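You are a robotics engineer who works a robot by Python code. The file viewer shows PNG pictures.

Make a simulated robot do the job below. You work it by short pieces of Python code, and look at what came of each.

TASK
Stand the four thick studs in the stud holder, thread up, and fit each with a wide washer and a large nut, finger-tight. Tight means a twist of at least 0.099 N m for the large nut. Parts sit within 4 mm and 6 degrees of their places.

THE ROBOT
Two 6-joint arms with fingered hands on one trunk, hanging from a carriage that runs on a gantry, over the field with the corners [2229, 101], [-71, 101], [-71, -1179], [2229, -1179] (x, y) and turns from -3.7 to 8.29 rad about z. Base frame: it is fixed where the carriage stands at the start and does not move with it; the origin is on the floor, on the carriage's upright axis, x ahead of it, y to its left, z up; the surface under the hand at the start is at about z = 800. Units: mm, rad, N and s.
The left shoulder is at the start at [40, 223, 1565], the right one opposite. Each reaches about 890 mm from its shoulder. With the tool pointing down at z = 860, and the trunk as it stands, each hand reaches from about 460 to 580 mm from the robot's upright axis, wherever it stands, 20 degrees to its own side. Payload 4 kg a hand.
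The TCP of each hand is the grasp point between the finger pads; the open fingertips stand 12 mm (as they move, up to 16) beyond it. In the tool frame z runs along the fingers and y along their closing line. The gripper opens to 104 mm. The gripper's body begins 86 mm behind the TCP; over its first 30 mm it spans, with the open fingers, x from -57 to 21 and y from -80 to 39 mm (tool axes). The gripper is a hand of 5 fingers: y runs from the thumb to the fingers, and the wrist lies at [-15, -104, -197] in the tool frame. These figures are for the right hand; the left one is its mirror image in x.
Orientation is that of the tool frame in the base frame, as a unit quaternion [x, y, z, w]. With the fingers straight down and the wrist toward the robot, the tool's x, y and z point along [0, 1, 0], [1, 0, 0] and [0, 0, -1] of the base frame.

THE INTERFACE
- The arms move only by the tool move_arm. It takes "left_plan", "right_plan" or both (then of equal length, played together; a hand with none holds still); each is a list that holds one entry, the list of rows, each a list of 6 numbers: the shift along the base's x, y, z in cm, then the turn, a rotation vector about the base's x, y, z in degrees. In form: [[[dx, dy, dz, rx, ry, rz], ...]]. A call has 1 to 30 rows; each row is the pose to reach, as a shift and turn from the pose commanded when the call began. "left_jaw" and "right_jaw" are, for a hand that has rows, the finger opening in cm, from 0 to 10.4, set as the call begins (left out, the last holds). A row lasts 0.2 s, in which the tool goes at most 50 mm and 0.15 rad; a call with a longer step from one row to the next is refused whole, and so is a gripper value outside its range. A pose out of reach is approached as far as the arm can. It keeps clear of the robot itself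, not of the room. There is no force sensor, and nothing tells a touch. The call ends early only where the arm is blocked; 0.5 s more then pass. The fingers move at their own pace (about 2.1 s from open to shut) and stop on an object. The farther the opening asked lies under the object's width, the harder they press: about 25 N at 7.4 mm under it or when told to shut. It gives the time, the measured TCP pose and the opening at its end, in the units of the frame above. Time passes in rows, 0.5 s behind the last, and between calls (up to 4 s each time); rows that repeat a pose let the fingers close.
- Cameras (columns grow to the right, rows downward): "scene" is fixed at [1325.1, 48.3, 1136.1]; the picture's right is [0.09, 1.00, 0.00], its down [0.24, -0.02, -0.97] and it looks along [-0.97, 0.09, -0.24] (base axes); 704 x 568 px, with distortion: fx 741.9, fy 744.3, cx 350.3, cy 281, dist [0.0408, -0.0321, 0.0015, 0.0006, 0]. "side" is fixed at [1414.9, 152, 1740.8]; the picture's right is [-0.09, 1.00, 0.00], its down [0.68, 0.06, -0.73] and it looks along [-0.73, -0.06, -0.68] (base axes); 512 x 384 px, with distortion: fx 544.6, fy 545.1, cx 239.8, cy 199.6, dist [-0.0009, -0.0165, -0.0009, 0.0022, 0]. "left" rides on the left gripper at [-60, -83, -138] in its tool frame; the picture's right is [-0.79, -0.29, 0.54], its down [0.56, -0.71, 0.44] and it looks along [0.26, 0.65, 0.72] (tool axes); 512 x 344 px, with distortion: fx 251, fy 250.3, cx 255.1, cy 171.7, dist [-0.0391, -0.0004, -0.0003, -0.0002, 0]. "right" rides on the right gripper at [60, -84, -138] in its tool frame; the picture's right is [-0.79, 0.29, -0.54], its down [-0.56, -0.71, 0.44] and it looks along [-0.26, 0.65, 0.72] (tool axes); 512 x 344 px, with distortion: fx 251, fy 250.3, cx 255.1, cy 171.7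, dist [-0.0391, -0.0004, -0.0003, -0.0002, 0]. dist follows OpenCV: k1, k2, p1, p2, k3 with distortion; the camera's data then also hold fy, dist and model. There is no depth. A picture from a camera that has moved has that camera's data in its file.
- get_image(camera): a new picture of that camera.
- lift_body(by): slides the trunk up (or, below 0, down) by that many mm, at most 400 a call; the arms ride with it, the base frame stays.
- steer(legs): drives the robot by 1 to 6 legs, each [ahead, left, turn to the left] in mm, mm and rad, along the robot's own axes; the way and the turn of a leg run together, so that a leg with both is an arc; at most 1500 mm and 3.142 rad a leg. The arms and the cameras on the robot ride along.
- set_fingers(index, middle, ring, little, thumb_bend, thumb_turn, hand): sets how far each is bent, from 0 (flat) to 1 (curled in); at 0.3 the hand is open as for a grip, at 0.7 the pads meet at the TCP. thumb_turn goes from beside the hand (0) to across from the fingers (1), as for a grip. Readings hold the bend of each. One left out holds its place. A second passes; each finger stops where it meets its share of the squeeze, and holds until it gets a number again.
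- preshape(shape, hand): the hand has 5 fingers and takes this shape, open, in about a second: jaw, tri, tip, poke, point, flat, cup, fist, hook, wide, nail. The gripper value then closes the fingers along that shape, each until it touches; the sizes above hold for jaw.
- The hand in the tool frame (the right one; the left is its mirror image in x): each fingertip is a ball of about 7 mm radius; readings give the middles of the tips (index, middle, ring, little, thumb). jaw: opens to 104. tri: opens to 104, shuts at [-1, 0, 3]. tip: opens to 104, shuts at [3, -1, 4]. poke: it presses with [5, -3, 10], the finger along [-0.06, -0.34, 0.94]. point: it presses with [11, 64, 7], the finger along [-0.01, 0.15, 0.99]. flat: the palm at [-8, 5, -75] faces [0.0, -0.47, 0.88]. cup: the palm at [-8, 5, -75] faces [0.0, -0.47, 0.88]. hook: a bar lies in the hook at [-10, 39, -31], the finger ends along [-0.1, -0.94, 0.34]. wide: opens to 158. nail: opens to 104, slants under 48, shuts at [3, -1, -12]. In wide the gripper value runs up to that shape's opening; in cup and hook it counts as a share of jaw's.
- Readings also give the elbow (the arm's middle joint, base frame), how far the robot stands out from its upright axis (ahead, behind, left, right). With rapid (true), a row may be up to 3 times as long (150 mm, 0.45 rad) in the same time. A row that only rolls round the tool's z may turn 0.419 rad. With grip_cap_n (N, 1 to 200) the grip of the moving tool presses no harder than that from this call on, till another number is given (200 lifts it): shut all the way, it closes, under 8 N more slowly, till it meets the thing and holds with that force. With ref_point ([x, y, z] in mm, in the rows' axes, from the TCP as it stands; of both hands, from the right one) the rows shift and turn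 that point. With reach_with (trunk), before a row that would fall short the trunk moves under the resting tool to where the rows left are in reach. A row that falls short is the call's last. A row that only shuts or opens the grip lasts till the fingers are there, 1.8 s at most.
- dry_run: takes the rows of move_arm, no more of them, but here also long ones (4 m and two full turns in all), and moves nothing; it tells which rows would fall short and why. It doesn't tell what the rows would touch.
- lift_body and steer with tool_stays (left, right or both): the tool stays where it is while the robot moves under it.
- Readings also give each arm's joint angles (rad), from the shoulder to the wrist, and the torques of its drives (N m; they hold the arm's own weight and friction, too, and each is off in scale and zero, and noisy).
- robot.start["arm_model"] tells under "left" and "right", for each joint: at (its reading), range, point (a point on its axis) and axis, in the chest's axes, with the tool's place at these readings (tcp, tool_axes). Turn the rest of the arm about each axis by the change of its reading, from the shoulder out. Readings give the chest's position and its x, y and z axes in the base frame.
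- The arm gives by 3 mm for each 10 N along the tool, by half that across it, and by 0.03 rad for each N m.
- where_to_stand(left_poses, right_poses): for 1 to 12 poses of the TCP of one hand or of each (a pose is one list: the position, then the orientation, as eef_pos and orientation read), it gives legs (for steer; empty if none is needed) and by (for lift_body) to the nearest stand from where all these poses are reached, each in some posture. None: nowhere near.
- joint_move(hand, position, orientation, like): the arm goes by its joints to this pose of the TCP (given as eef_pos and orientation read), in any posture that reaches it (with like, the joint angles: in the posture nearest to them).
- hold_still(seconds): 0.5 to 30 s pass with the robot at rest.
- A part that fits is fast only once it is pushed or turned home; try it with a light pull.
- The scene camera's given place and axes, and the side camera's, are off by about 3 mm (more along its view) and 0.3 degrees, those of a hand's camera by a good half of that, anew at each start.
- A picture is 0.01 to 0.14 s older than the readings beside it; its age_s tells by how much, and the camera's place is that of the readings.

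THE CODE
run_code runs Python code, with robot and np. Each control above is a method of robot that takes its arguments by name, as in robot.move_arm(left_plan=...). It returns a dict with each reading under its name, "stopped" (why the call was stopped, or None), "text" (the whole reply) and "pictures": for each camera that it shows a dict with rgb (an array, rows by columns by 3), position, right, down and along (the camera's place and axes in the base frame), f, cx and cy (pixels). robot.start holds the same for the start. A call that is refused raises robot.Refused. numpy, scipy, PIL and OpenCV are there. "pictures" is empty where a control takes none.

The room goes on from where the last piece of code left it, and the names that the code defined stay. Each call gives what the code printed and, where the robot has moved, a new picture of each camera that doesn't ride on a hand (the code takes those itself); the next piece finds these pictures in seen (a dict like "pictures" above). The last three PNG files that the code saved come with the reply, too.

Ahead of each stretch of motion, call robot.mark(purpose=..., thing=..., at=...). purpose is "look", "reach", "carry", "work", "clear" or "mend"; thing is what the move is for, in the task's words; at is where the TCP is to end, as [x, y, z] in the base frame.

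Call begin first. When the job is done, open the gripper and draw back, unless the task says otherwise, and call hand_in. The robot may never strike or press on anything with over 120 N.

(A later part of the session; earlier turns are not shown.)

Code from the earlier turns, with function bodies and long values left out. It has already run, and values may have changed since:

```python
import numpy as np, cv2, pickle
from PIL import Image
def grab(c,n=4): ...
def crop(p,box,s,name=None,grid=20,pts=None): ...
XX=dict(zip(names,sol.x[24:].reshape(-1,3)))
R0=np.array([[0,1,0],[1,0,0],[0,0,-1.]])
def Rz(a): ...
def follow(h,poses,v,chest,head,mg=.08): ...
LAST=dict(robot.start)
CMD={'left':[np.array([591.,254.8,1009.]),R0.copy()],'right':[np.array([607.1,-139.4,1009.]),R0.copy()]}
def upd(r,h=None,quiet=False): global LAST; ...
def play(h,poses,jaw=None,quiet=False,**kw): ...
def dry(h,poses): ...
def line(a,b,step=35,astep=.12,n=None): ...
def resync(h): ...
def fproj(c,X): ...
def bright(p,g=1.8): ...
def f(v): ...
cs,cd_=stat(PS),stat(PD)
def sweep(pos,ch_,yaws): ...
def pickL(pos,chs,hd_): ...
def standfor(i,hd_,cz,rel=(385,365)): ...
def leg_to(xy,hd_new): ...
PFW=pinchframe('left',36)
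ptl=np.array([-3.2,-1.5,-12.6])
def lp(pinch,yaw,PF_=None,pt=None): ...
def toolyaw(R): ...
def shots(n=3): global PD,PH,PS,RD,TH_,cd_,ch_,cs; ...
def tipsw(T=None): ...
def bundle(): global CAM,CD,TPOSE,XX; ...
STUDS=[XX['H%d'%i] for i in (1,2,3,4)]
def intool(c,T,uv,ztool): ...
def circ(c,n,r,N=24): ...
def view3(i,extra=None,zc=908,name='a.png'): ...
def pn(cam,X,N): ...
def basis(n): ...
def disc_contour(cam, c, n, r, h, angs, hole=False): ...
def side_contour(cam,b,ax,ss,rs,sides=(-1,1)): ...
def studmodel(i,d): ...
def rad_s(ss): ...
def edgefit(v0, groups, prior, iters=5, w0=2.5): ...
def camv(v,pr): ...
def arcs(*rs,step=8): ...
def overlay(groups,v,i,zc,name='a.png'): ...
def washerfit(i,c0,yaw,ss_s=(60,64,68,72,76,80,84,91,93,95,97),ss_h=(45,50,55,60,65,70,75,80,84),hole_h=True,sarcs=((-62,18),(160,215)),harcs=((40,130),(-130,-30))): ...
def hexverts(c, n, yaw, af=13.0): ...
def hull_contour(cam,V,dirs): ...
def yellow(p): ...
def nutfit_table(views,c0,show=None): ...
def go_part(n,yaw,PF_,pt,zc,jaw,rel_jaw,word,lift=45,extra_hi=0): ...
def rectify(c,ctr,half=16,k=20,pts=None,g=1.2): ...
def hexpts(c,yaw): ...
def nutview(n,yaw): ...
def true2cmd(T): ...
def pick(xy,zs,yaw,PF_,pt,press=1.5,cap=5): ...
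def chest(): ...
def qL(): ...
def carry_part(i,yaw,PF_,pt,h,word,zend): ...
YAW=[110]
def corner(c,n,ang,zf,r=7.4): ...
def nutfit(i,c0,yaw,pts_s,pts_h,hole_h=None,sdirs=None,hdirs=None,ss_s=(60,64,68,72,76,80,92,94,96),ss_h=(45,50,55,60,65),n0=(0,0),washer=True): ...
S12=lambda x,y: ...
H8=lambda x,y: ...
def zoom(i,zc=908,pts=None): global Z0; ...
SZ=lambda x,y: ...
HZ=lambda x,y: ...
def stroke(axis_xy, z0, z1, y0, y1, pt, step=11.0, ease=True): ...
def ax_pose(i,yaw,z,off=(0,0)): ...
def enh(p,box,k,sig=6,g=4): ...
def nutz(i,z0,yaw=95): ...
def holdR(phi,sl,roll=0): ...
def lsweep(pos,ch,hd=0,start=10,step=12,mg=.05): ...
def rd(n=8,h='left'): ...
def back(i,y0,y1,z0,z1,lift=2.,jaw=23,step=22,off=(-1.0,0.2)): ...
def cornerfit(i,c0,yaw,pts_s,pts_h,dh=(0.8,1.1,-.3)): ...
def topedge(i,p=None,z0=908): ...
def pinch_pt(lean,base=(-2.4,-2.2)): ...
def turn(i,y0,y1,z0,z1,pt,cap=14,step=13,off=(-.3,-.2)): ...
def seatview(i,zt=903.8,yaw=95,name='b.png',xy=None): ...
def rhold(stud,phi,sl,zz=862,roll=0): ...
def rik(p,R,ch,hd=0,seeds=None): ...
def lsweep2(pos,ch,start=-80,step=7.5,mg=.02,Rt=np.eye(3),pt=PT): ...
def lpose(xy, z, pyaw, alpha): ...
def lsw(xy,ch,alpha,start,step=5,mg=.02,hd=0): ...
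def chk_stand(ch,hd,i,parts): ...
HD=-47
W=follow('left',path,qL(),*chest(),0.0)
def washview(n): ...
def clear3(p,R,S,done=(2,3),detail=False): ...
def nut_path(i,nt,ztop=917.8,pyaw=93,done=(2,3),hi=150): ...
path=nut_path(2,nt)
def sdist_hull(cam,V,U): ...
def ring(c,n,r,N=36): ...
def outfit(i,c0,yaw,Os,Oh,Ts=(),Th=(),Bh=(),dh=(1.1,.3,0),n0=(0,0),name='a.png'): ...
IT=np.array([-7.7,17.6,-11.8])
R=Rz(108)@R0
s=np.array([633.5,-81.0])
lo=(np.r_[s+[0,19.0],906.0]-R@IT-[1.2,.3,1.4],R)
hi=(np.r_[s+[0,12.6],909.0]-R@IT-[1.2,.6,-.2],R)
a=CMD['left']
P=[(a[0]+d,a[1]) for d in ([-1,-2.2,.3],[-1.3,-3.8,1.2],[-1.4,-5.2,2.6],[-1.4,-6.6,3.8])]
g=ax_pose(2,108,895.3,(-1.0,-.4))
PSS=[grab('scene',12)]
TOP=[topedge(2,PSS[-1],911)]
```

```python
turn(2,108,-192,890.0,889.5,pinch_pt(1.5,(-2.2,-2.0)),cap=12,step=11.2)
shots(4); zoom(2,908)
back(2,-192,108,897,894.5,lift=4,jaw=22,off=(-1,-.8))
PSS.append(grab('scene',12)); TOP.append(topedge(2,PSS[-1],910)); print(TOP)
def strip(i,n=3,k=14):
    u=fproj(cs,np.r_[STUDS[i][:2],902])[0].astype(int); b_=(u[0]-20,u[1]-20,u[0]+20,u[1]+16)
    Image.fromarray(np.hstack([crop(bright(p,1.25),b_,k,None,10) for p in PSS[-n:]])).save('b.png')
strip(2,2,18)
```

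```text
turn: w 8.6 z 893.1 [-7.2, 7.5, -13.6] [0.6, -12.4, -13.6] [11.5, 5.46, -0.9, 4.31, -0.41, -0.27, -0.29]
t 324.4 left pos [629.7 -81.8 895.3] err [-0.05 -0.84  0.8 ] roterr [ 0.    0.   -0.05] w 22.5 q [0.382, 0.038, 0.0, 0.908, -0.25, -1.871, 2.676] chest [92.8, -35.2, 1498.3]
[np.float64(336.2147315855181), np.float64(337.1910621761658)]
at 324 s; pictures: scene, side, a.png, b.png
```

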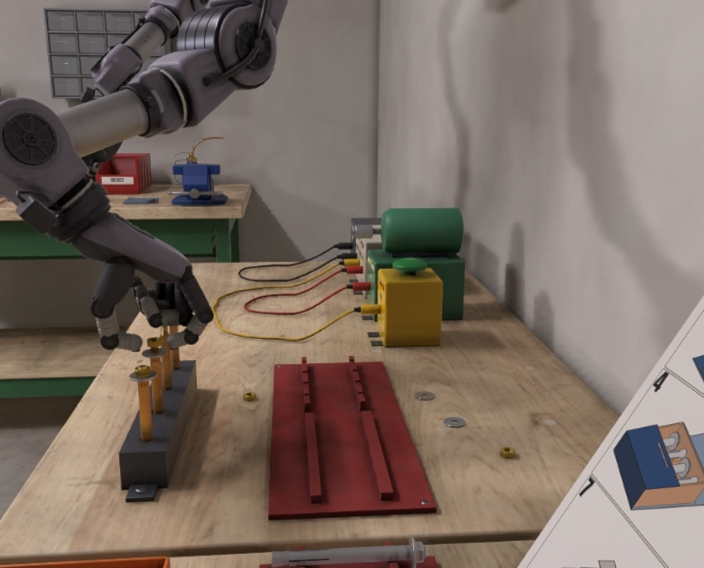

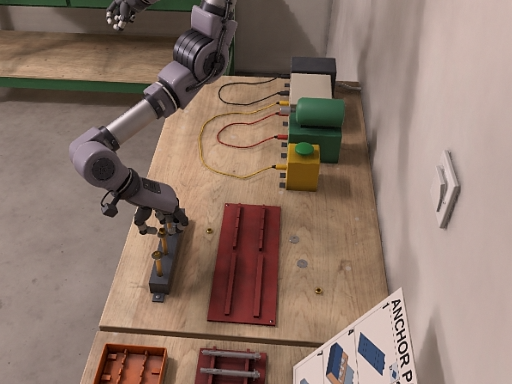

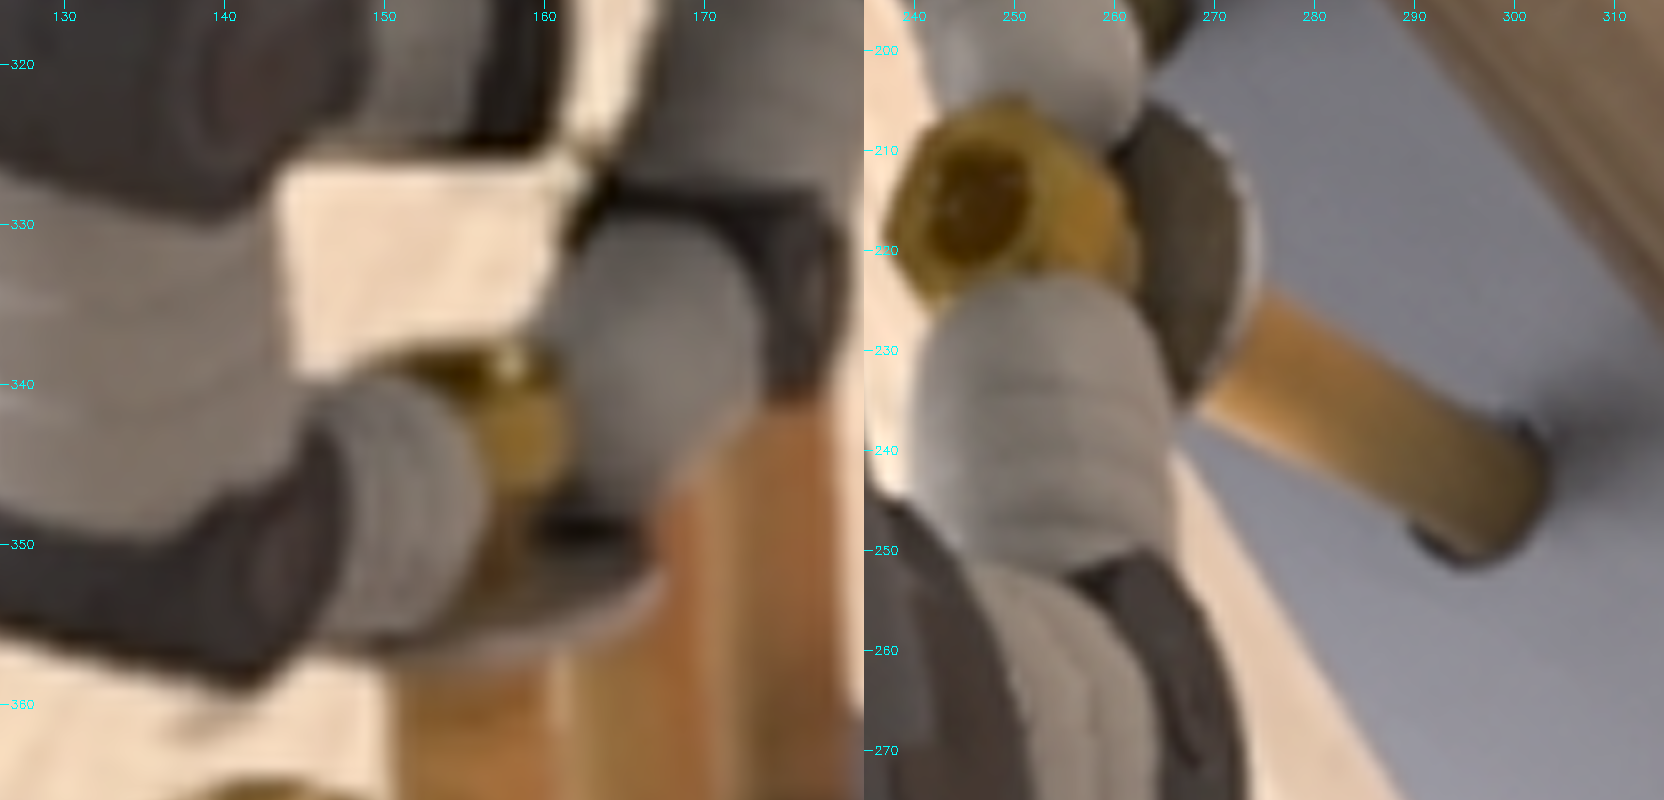

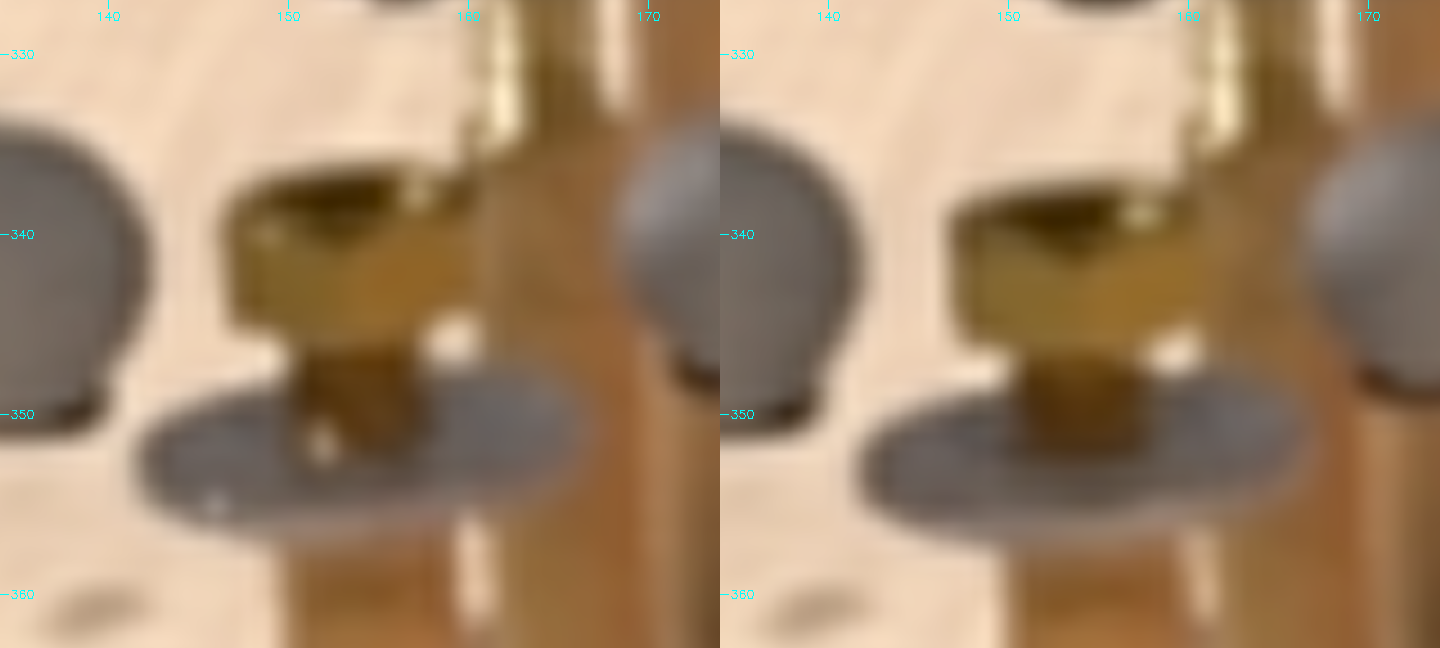

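```python
def cycles(i,n,y0=108,leans=4.5,zg=(894,893.6,893.3,893.3),zt=905):
    for k in range(n):
        turn(i,y0,y0-300,890.5,889.8,pinch_pt(leans[k] if hasattr(leans,'__len__') else leans,(-2.6,-2.2)),step=14)
        w=LAST['left_gripper_width']
        back(i,y0-300,y0,897,zg[min(k,len(zg)-1)],lift=4,jaw=22,off=(-1,-.6))
        PSS.append(grab('scene',12)); TOP.append(topedge(i,PSS[-1],zt)); print('top',round(TOP[-1],2),'d',round(TOP[-1]-TOP[-2],2))
        if TOP[-1]-TOP[-2]<.35 or w>11.5: break
    strip(i,k+2,10)
cycles(2,4,leans=(3,4.5,4.5,4.5),zt=908)
```

```text
turn: w 7.7 z 891.1 [-7.0, 7.4, -13.0] [1.0, -13.1, -13.8] [12.06, 5.43, -0.93, 4.11, -0.42, -0.25, -0.2]
t 334.6 left pos [630.7 -80.  895.1] err [0.95 0.76 1.1 ] roterr [-0.06 -0.36  0.06] w 22.4 q [0.38, 0.038, 0.0, 0.908, -0.25, -1.868, 2.681] chest [92.8, -35.3, 1498.3]
top 338.05 d 0.86
turn: w 7.8 z 891.7 [-7.0, 7.1, -13.8] [-0.3, -12.5, -14.6] [11.96, 6.41, -0.88, 4.5, -0.38, -0.54, -0.25]
t 344.2 left pos [630.4 -80.5 895.1] err [0.65 0.26 1.5 ] roterr [ 0.05 -0.34 -0.05] w 22.3 q [0.382, 0.037, 0.0, 0.902, -0.253, -1.866, 2.681] chest [92.9, -35.3, 1498.3]
top 338.8 d 0.75
turn: w 7.9 z 891.7 [-7.0, 8.6, -12.7] [0.1, -13.0, -13.8] [12.51, 5.69, -1.19, 4.42, -0.45, -0.69, -0.25]
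t 353.9 left pos [630.8 -80.2 893.5] err [1.05 0.56 0.2 ] roterr [ 0.26 -0.19 -0.05] w 23.1 q [0.386, 0.037, 0.0, 0.895, -0.253, -1.864, 2.681] chest [92.9, -35.2, 1498.3]
top 339.77 d 0.96
turn: w 8.1 z 892.5 [-7.2, 8.7, -13.3] [-1.2, -14.3, -13.8] [11.63, 5.9, -0.93, 3.71, -0.57, -0.66, -0.15]
t 363.7 left pos [631.1 -80.4 894.6] err [1.35 0.36 1.3 ] roterr [-0.08 -0.24 -0.05] w 22.9 q [0.382, 0.038, 0.0, 0.904, -0.248, -1.866, 2.679] chest [92.8, -35.3, 1498.3]
top 340.58 d 0.82
at 364 s; pictures: scene, side, b.png
```

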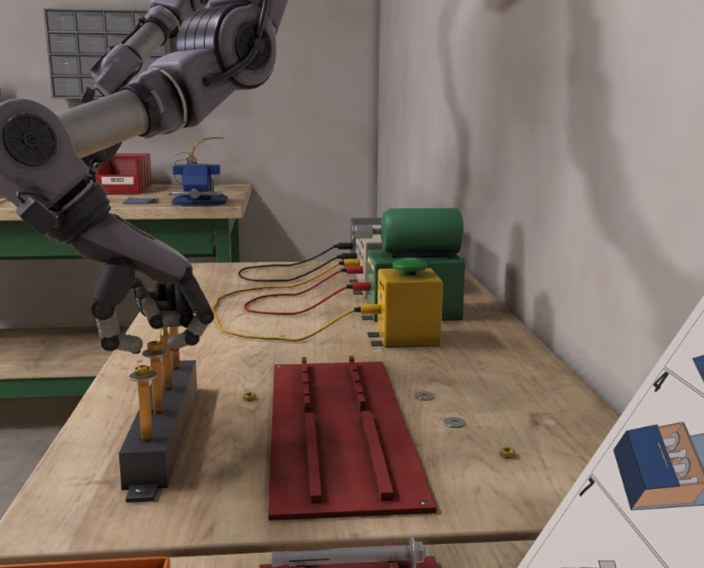

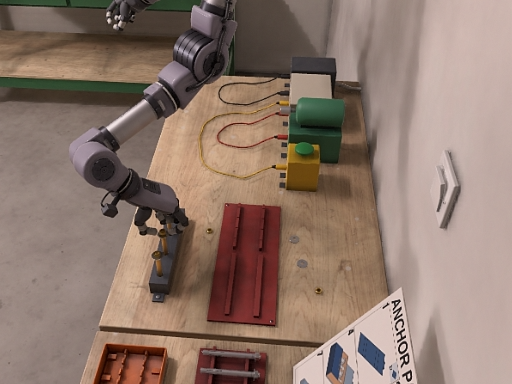

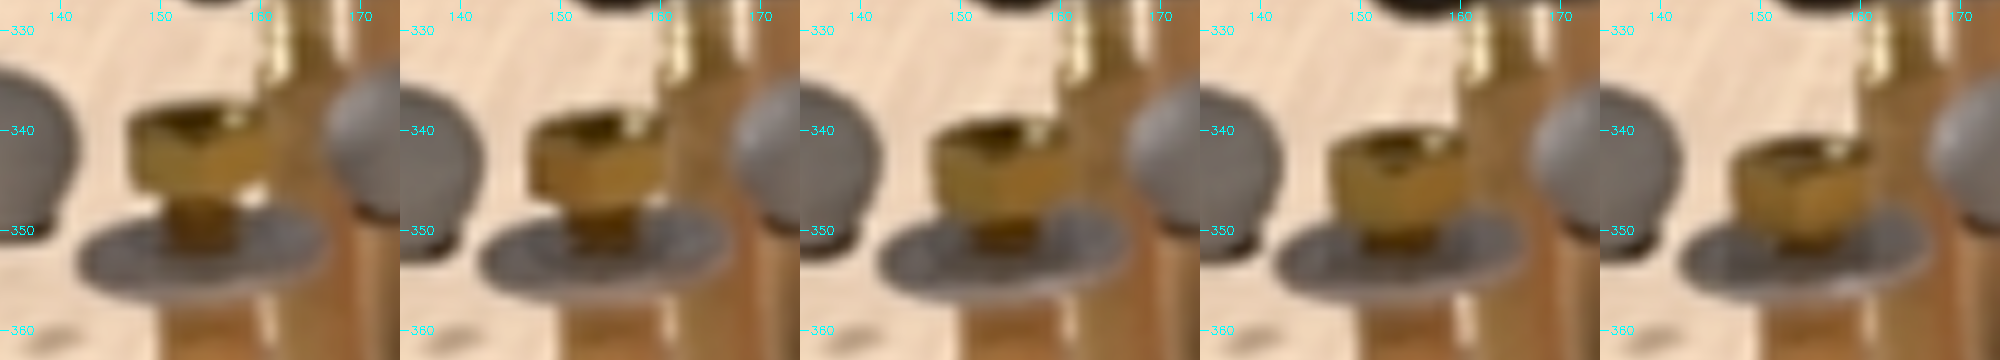

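```python
cycles(2,3,zg=(893.2,893.1,893.0),zt=905); shots(8); seatview(2,name='a.png')
```

```text
turn: w 8.7 z 890.9 [-6.7, 8.3, -13.2] [-0.9, -13.1, -14.1] [11.66, 5.78, -1.12, 3.9, -0.42, -0.48, -0.27]
t 373.9 left pos [630.9 -79.5 894. ] err [1.15 1.26 0.8 ] roterr [ 0.18 -0.43  0.06] w 21.5 q [0.384, 0.037, 0.0, 0.901, -0.253, -1.866, 2.681] chest [92.9, -35.2, 1498.3]
top 341.37 d 0.78
turn: w 7.9 z 892.2 [-7.3, 8.2, -12.6] [-0.4, -13.1, -13.9] [12.15, 6.09, -1.05, 4.49, -0.36, -0.72, -0.23]
t 383.9 left pos [630.4 -79.9 893.3] err [0.65 0.86 0.2 ] roterr [-0.19 -0.26 -0.05] w 22.3 q [0.38, 0.038, 0.0, 0.906, -0.25, -1.866, 2.681] chest [92.8, -35.2, 1498.3]
top 342.14 d 0.77
turn: w 8.6 z 892.6 [-6.9, 7.0, -11.8] [0.0, -14.0, -13.8] [11.27, 6.09, -0.99, 4.46, -0.25, -0.27, -0.25]
t 394.1 left pos [631.1 -80.1 894.8] err [1.35 0.66 1.8 ] roterr [ 0.05 -0.34  0.19] w 22.7 q [0.384, 0.037, 0.0, 0.901, -0.25, -1.866, 2.683] chest [92.9, -35.2, 1498.3]
top 342.7 d 0.56
at 394 s; pictures: scene, side, b.png, a.png
```

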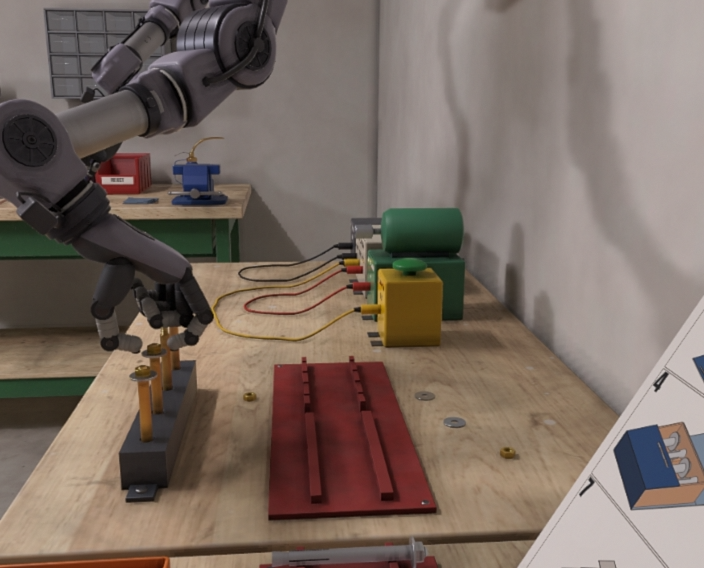

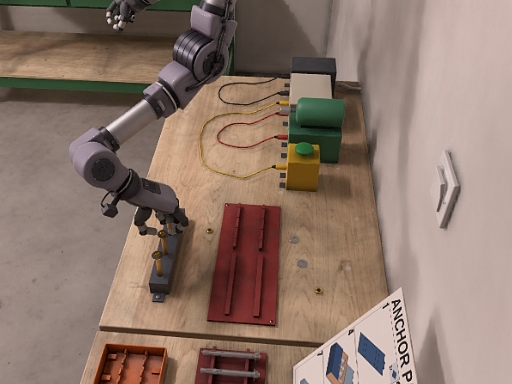

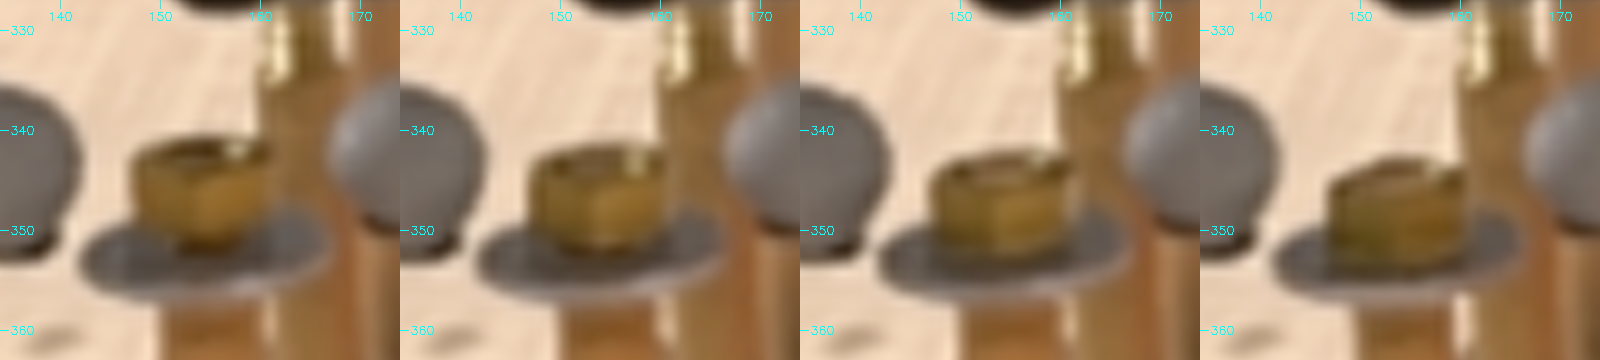

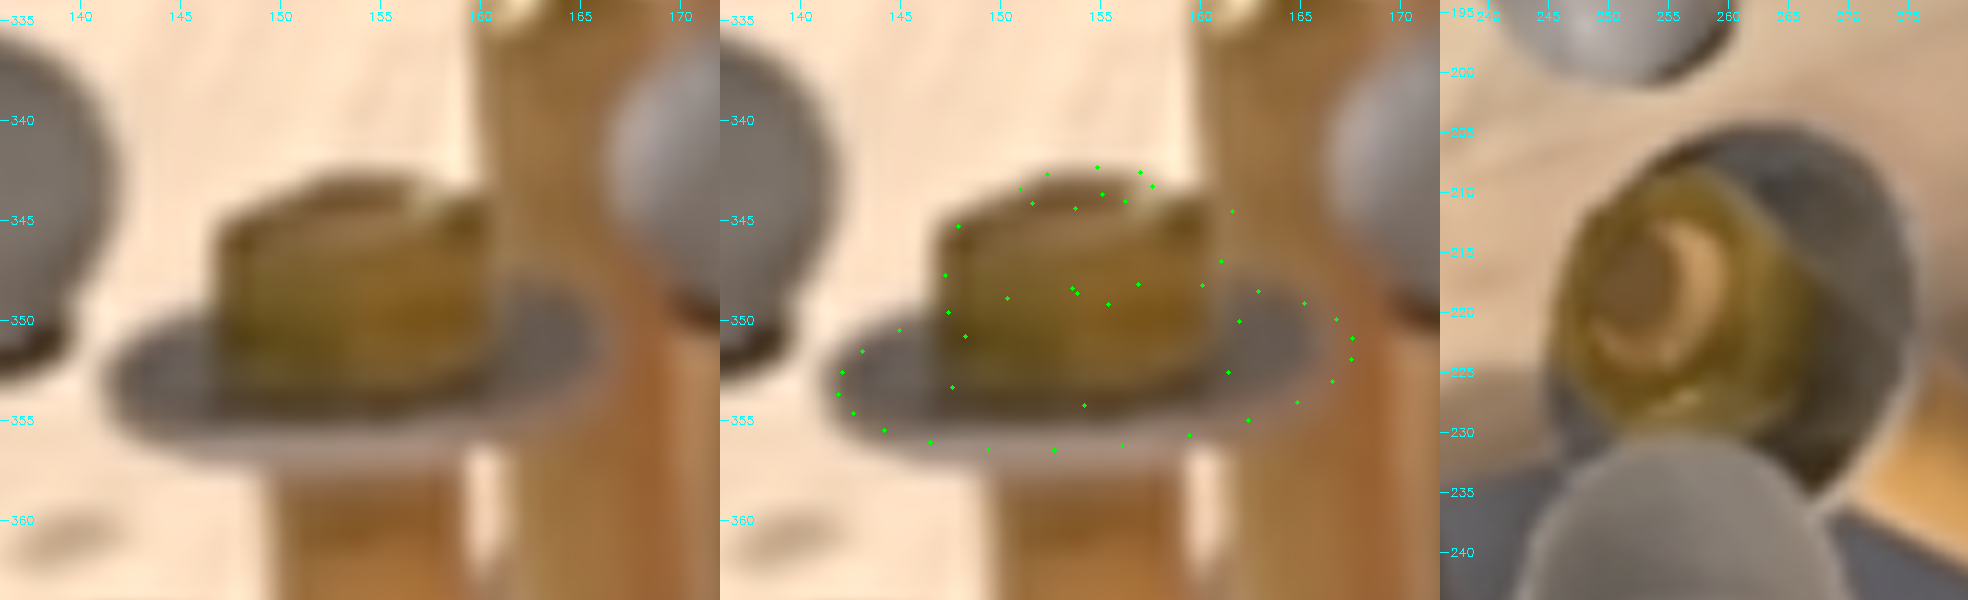

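```python
def seat_and_leave(i,y0=108):
    turn(i,y0,y0-300,890.8,890.0,pinch_pt(5.5,(-2.9,-2.2)),cap=22,step=13)
    shots(4); zoom(i,904)
    y=y0-300; a=CMD['left']; g=ax_pose(i,y+18,920)
    robot.mark(purpose='clear',thing='large nut',at=g[0].tolist())
    P=[(a[0]+[0,0,2],a[1]),ax_pose(i,y,897),ax_pose(i,y+4,906),ax_pose(i,y+11,915),g]
    play('left',P,jaw=22); YAW[0]=y+18
    shots(8); seatview(i)
seat_and_leave(2)
```

```text
turn: w 7.3 z 893.5 [-6.7, 8.4, -12.1] [1.3, -13.6, -13.6] [10.41, 5.4, -0.87, 3.55, -0.32, -0.07, -0.27]
t 402.3 left pos [632.2 -84.2 921.1] err [-0.66 -0.58  1.1 ] roterr [-0.01  0.16 -0.16] w 22.7 q [0.382, 0.311, 0.0, 1.068, 0.756, -1.929, -2.306] chest [93.0, -35.3, 1498.3]
at 402 s; pictures: scene, side, a.png, b.png
```

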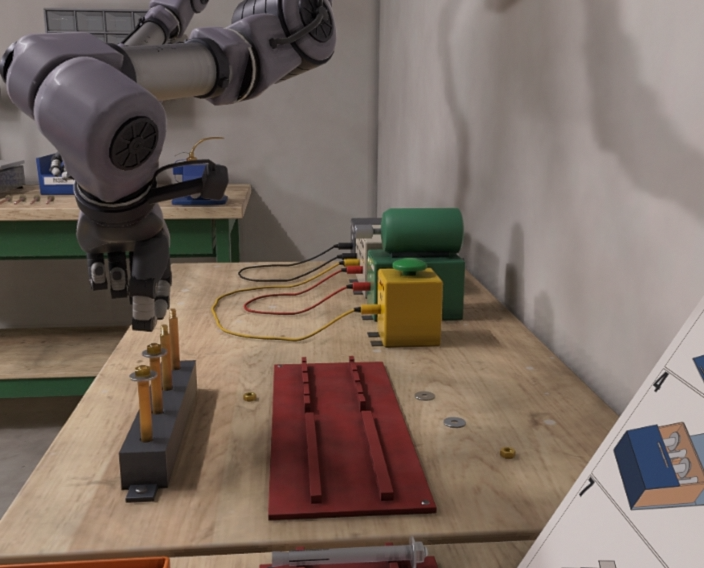

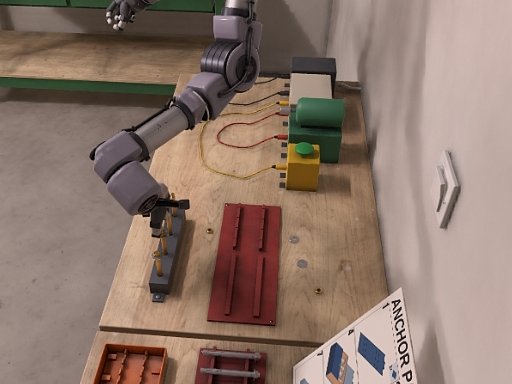

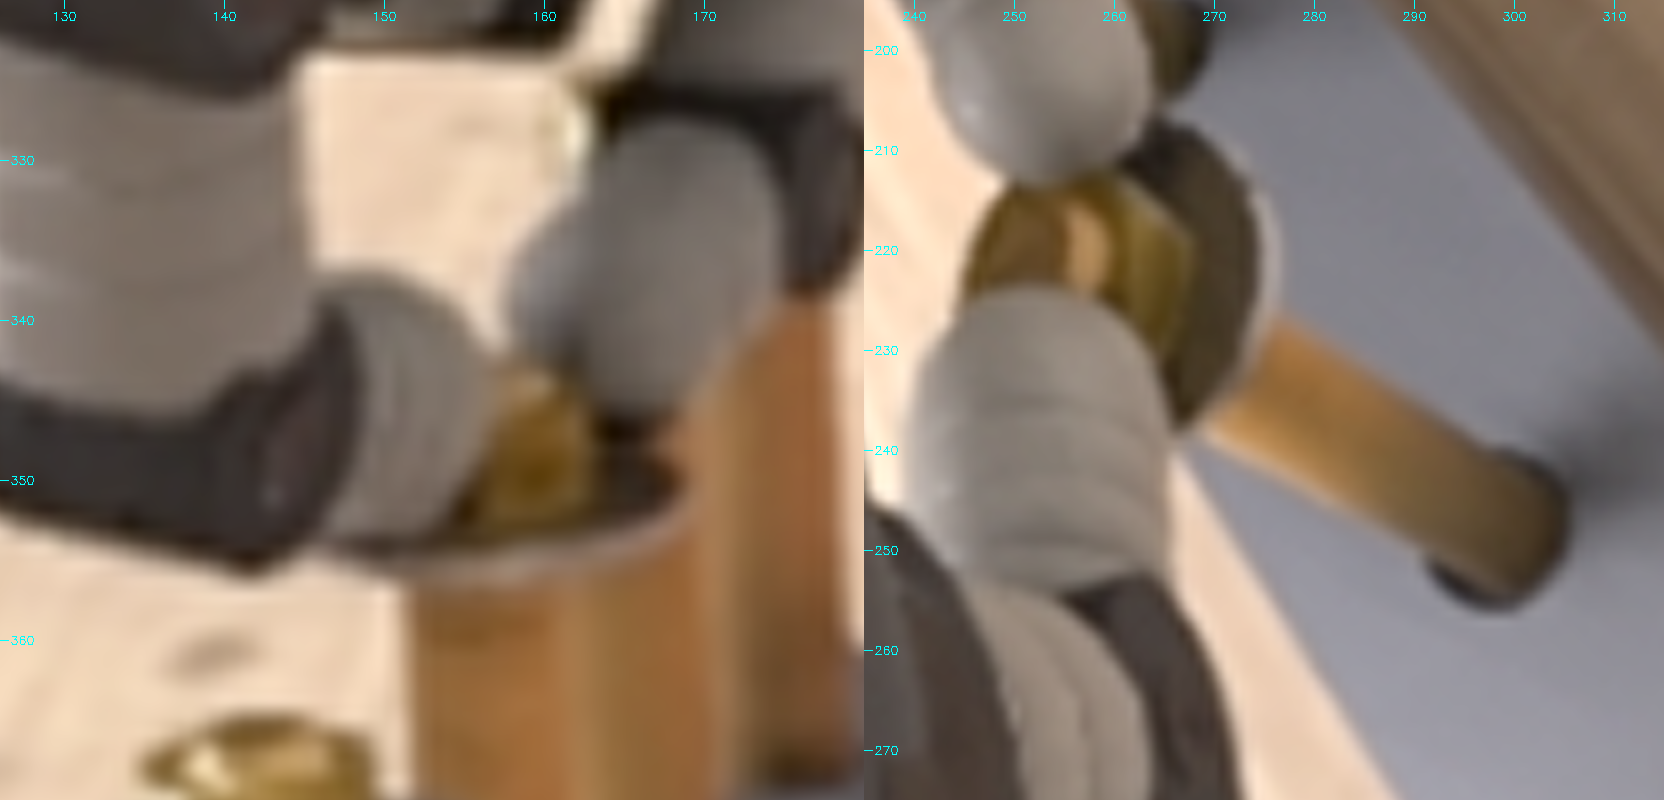

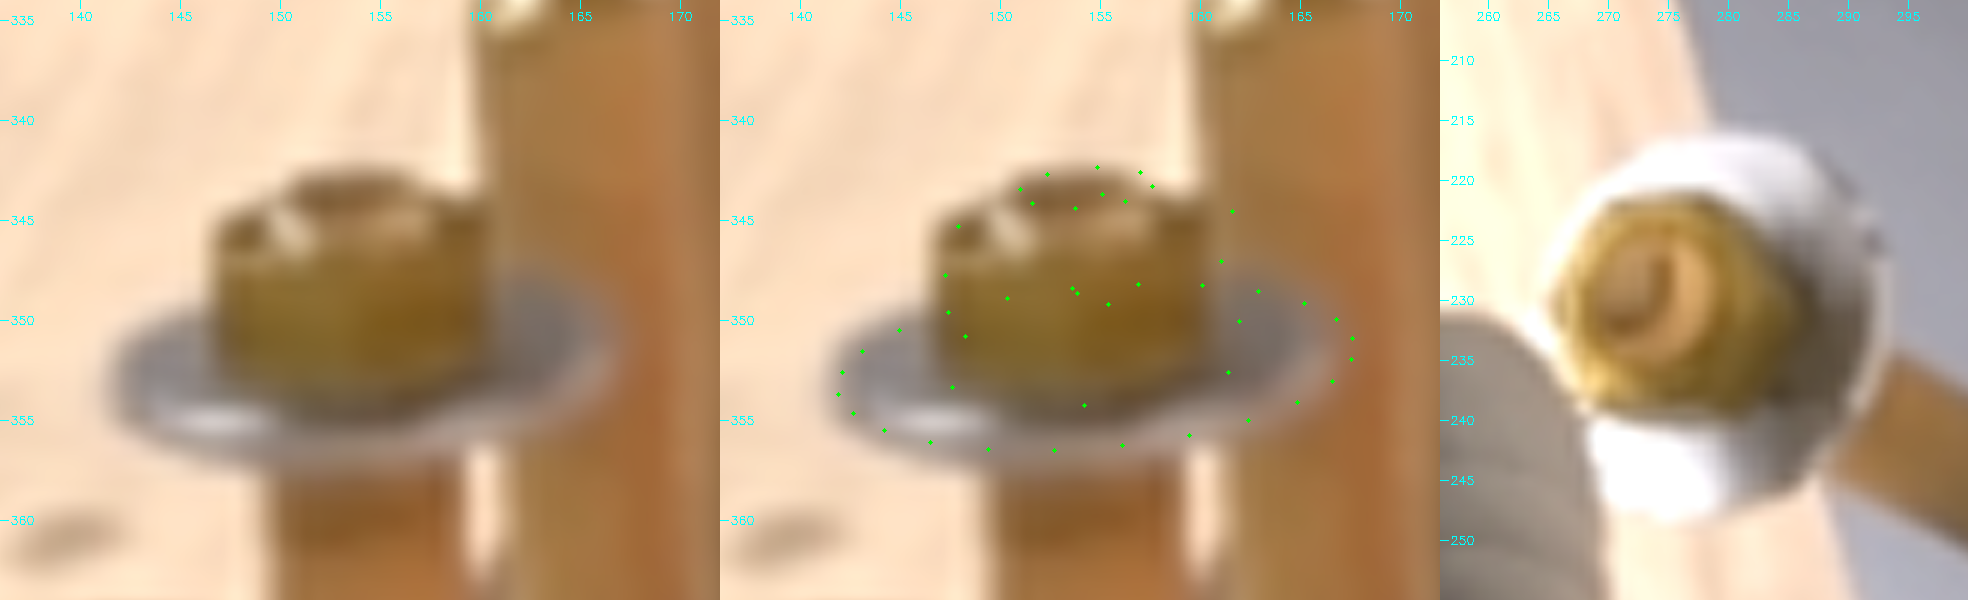

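```python
robot.mark(purpose='reach',thing='wide washer',at=[XX['W3'][0],XX['W3'][1],794.])
leg,_,_=leg_to(np.array([93.0-58,-35.1]),HD)
upd(robot.steer(legs=[leg])); resync('left'); print(LAST['chest position'],np.degrees(chest()[1]))
path=go_part('W3',20,PFW,ptl,799.8+7.2+20,34,None,'wide washer',lift=15)
W=follow('left',path,qL(),*chest(),0.0); print(None if W is None else (np.round(W[::4],2),np.abs(np.diff(W,axis=0)).max(0)))
assert W is not None and np.abs(np.diff(W,axis=0)).max()<.45
play('left',path,jaw=34); YAW[0]=29.6
shots(4); washview('W3')
```

```text
[36.6, -35.3, 1498.4] -46.96125127021979
Traceback (most recent call last):
  File "code161", line 4, in <module>
    path=go_part('W3',20,PFW,ptl,799.8+7.2+20,34,None,'wide washer',lift=15)
  File "code88", line 11, in go_part
    cl=[round(clear2(p,R,NSL,STUDS)) for p,R in path]; txt=dry('left',path+[(hov[0]-[0,0,21],hov[1])]).split('\n')[0]; print(len(path),cl,txt)
                                                           ~~~^^^^^^^^^^^^^^^^^^^^^^^^^^^^^^^^^^^^^^^^
  File "code17", line 34, in dry
    r=robot.dry_run(**{h+'_plan':[rows_for(h,poses)]}); return r['text']
Refused: the rows must be a list of 1 to 30 entries
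at 403 s; pictures: scene, side
```

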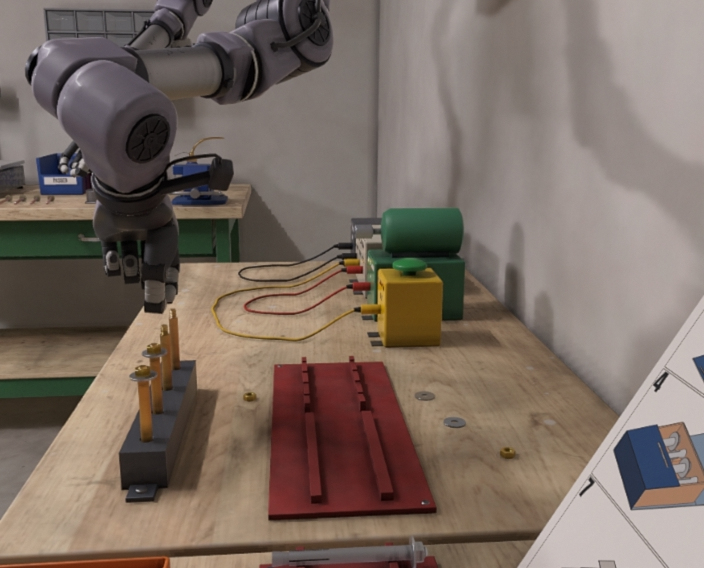

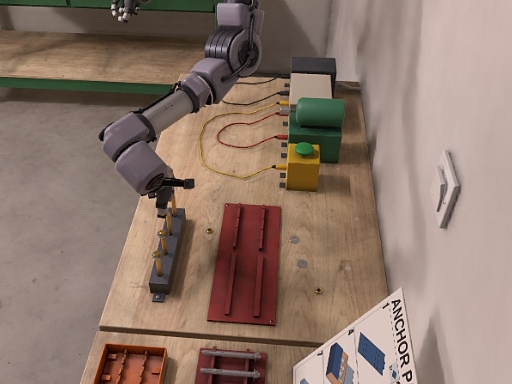

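```python
path=go_part('W3',3,PFW,ptl,799.8+7.2+20,34,None,'wide washer',lift=15)
W=follow('left',path,qL(),*chest(),0.0); print(None if W is None else (np.round(W[::4],2),np.abs(np.diff(W,axis=0)).max(0)))
assert W is not None and np.abs(np.diff(W,axis=0)).max()<.45
play('left',path,jaw=34); YAW[0]=12.6
shots(4); washview('W3')
```

```text
29 [25, 34, 43, 45, 48, 53, 61, 70, 78, 85, 90, 96, 97, 94, 91, 88, 85, 83, 79, 74, 70, 66, 63, 63, 63, 59, 57, 53, 49] every row is in reach
(array([[ 0.34,  0.34,  1.14,  0.8 , -1.95, -2.27],
       [ 0.1 ,  0.57,  1.34,  1.19, -1.67, -1.86],
       [-0.17,  0.77,  1.48,  1.45, -1.23, -1.51],
       [-0.44,  0.89,  1.58,  1.53, -0.74, -1.14],
       [-0.62,  0.86,  1.64,  1.14, -0.37, -0.44],
       [-0.67,  0.71,  1.53,  0.22, -0.28,  0.66],
       [-0.62,  0.62,  1.4 , -0.26, -0.44,  1.43],
       [-0.48,  0.52,  1.13, -0.39, -0.45,  1.68]]), array([0.07, 0.06, 0.11, 0.24, 0.12, 0.28]))
t 410.4 left pos [609.2 227.1 814.6] err [1.86 0.34 0.2 ] roterr [-0.2   0.3  -0.25] w 33.7 q [-0.478, 0.529, 0.0, 1.129, -0.365, -0.45, 1.658] chest [36.6, -35.3, 1498.4]
tips [[633.39 224.09 826.89]
 [585.78 221.84 829.05]] part [606.58 223.31 802.16] tool-cmd [2.42 0.62 0.81]
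at 410 s; pictures: scene, side, a.png
```

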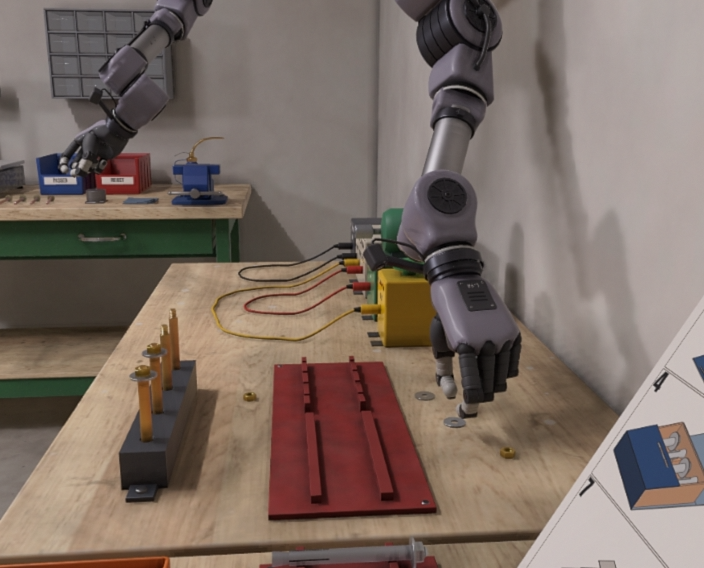

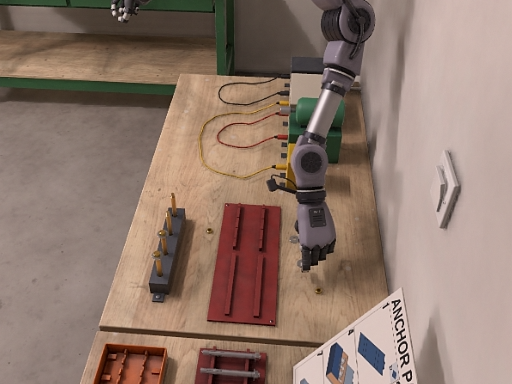

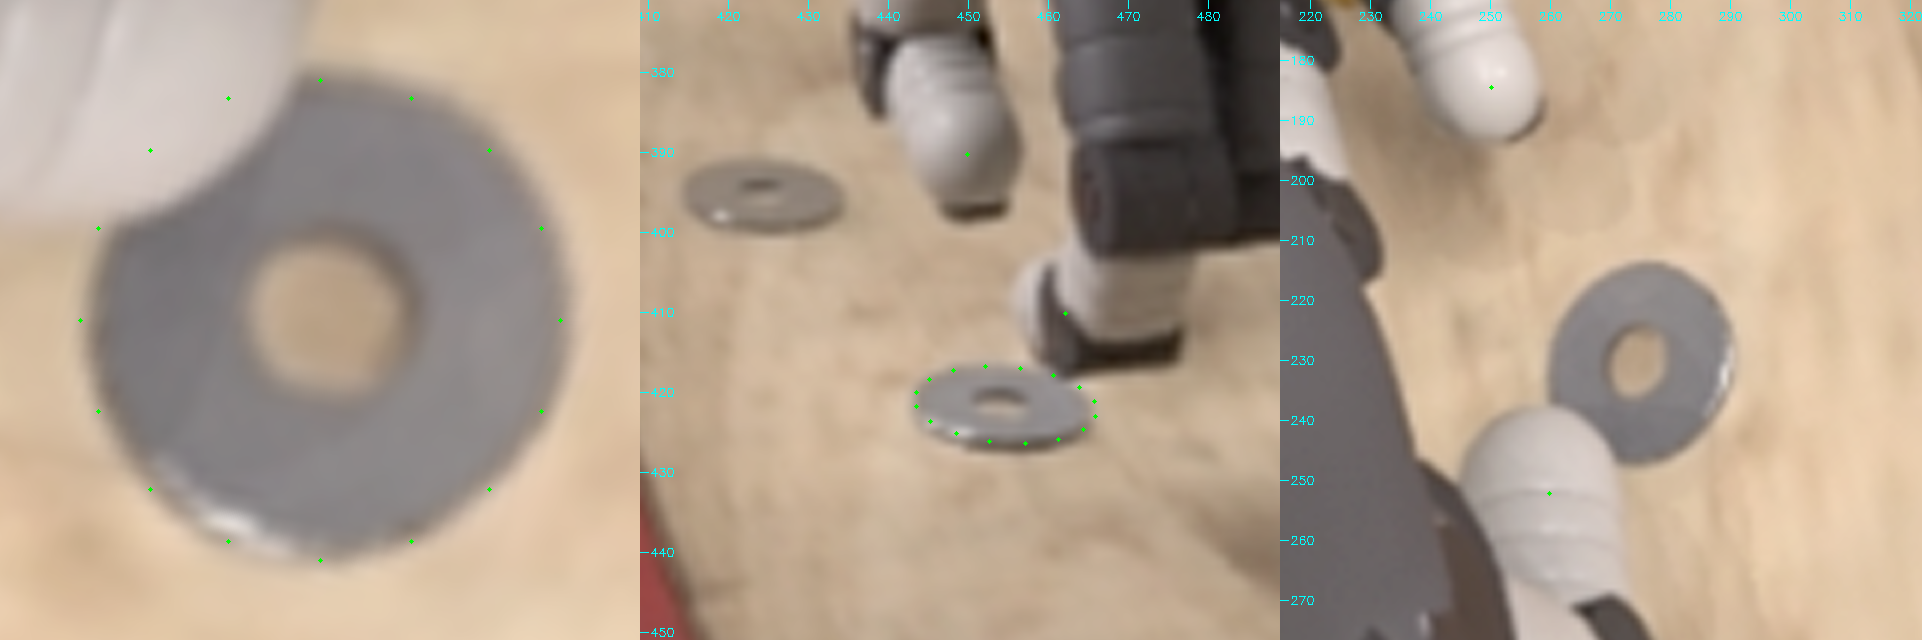

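```python
pick(XX['W3'][:2]+[0,.4],799.8,3,PFW,ptl,press=2.3)
if 12<LAST['left_gripper_width']<22:
    robot.mark(purpose='carry',thing='wide washer',at=[STUDS[1][0],STUDS[1][1],900.])
    a=CMD['left']; play('left',[(a[0]+[0,0,8],a[1]),(a[0]+[0,0,16],a[1])])
shots(4); washview('W3')
```

```text
t 411.6 left pos [606.5 227.4 793.8] err [1.58 0.85 2.51] roterr [-0.08  0.07  0.02] w 33.7 q [-0.415, 0.489, 0.0, 0.993, -0.503, -0.382, 1.752] chest [36.6, -35.2, 1498.5]
[ 0.01 -1.41 -0.17 -1.2   0.3   0.11  0.03] [-7.6, 21.9, -12.6] [-0.3, -24.7, -13.7]
t 412.7 left pos [608.7 228.  795.2] err [3.78 1.45 3.91] roterr [ 0.03 -0.16  0.11] w 18.4 q [-0.415, 0.489, 0.0, 0.995, -0.503, -0.382, 1.754] chest [36.9, -35.1, 1498.5]
[-7.0, 12.6, -11.8] [0.2, -18.7, -12.6]
t 413.6 left pos [607.3 227.  808.4] err [2.38 0.45 1.11] roterr [0.01 0.   0.11] w 16.4 q [-0.461, 0.51, 0.0, 1.089, -0.431, -0.438, 1.707] chest [36.5, -35.4, 1498.3]
tips [[620.91 222.6  820.51]
 [588.57 223.61 821.78]] part [606.58 223.31 802.16] tool-cmd [2.2  0.12 1.38]
at 414 s; pictures: scene, side, a.png
```

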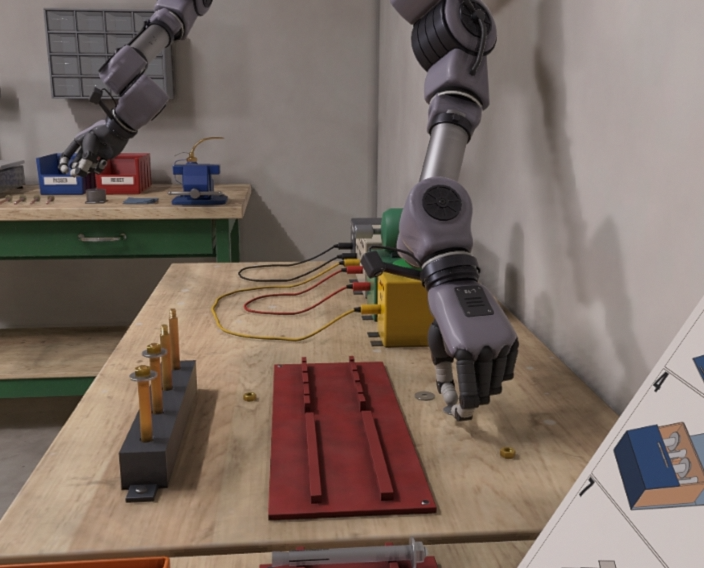

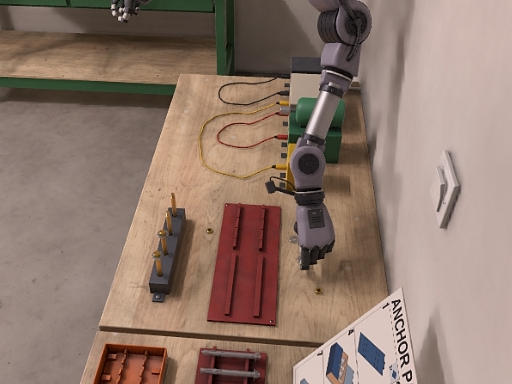

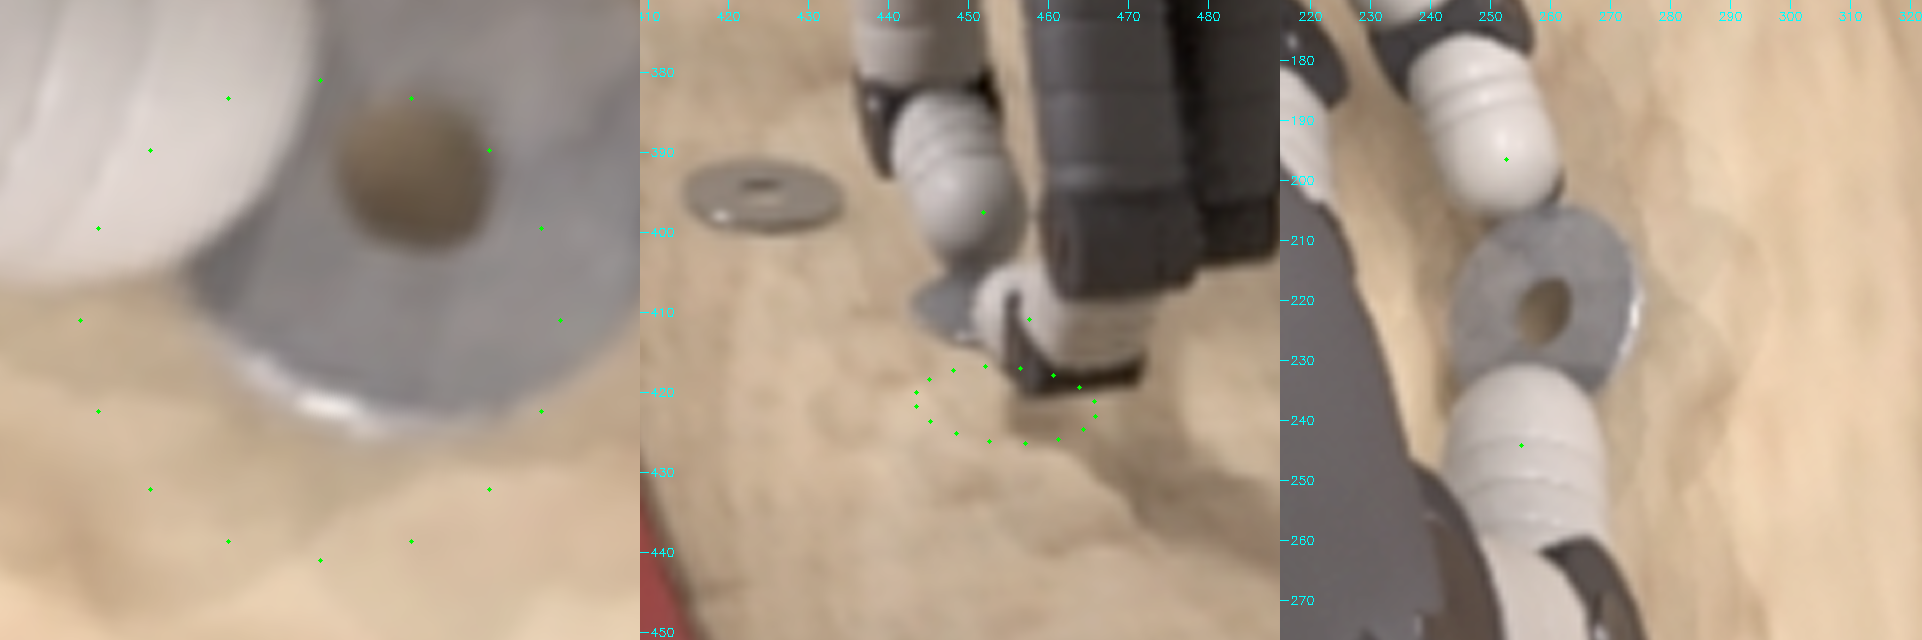

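```python
wt=intool(ch_,TH_,(259.1,221.7),-6.4); print(wt)
carry_part(1,80,PFW,wt+[-3.0,.8,-1.5],4.8,'wide washer',-6); YAW[0]=89.6
c,n,top,Tt=washerfit(1,TH_[0]+TH_[1]@(wt+[0,1,-.3]),80,ss_s=(68,72,76,80,84,91,93,95),hole_h=False)
```

```text
[-2.94 -3.   -6.4 ]
[43, 42, 47, 47, 52, 59, 66, 69, 73, 80, 62, 44, 27, 13, 7, -1, -9] every row is in reach
(np.float64(-1.8240164711250464), np.float64(2.3822813903499744))
t 417.7 left pos [569.8 -77.6 902.6] err [ 1.69  0.62 -0.3 ] roterr [-0.34  0.    0.06] w 16.0 q [0.267, -0.002, 0.0, 1.079, -0.44, -1.817, 2.381] chest [36.5, -35.3, 1498.4]
[-6.8, 14.0, -11.8] [-0.5, -17.7, -14.0]
hand d [ 1.15 -0.14 -0.35  0.01  0.    0.01] stud top [573.4  -80.62 906.  ] washer-top [1.2  1.89 4.34] tilt [-0.66  9.66] in tool [-3.28 -0.67 -6.96] [12.05 11.35  4.3 ]
at 418 s; pictures: scene, side, a.png
```

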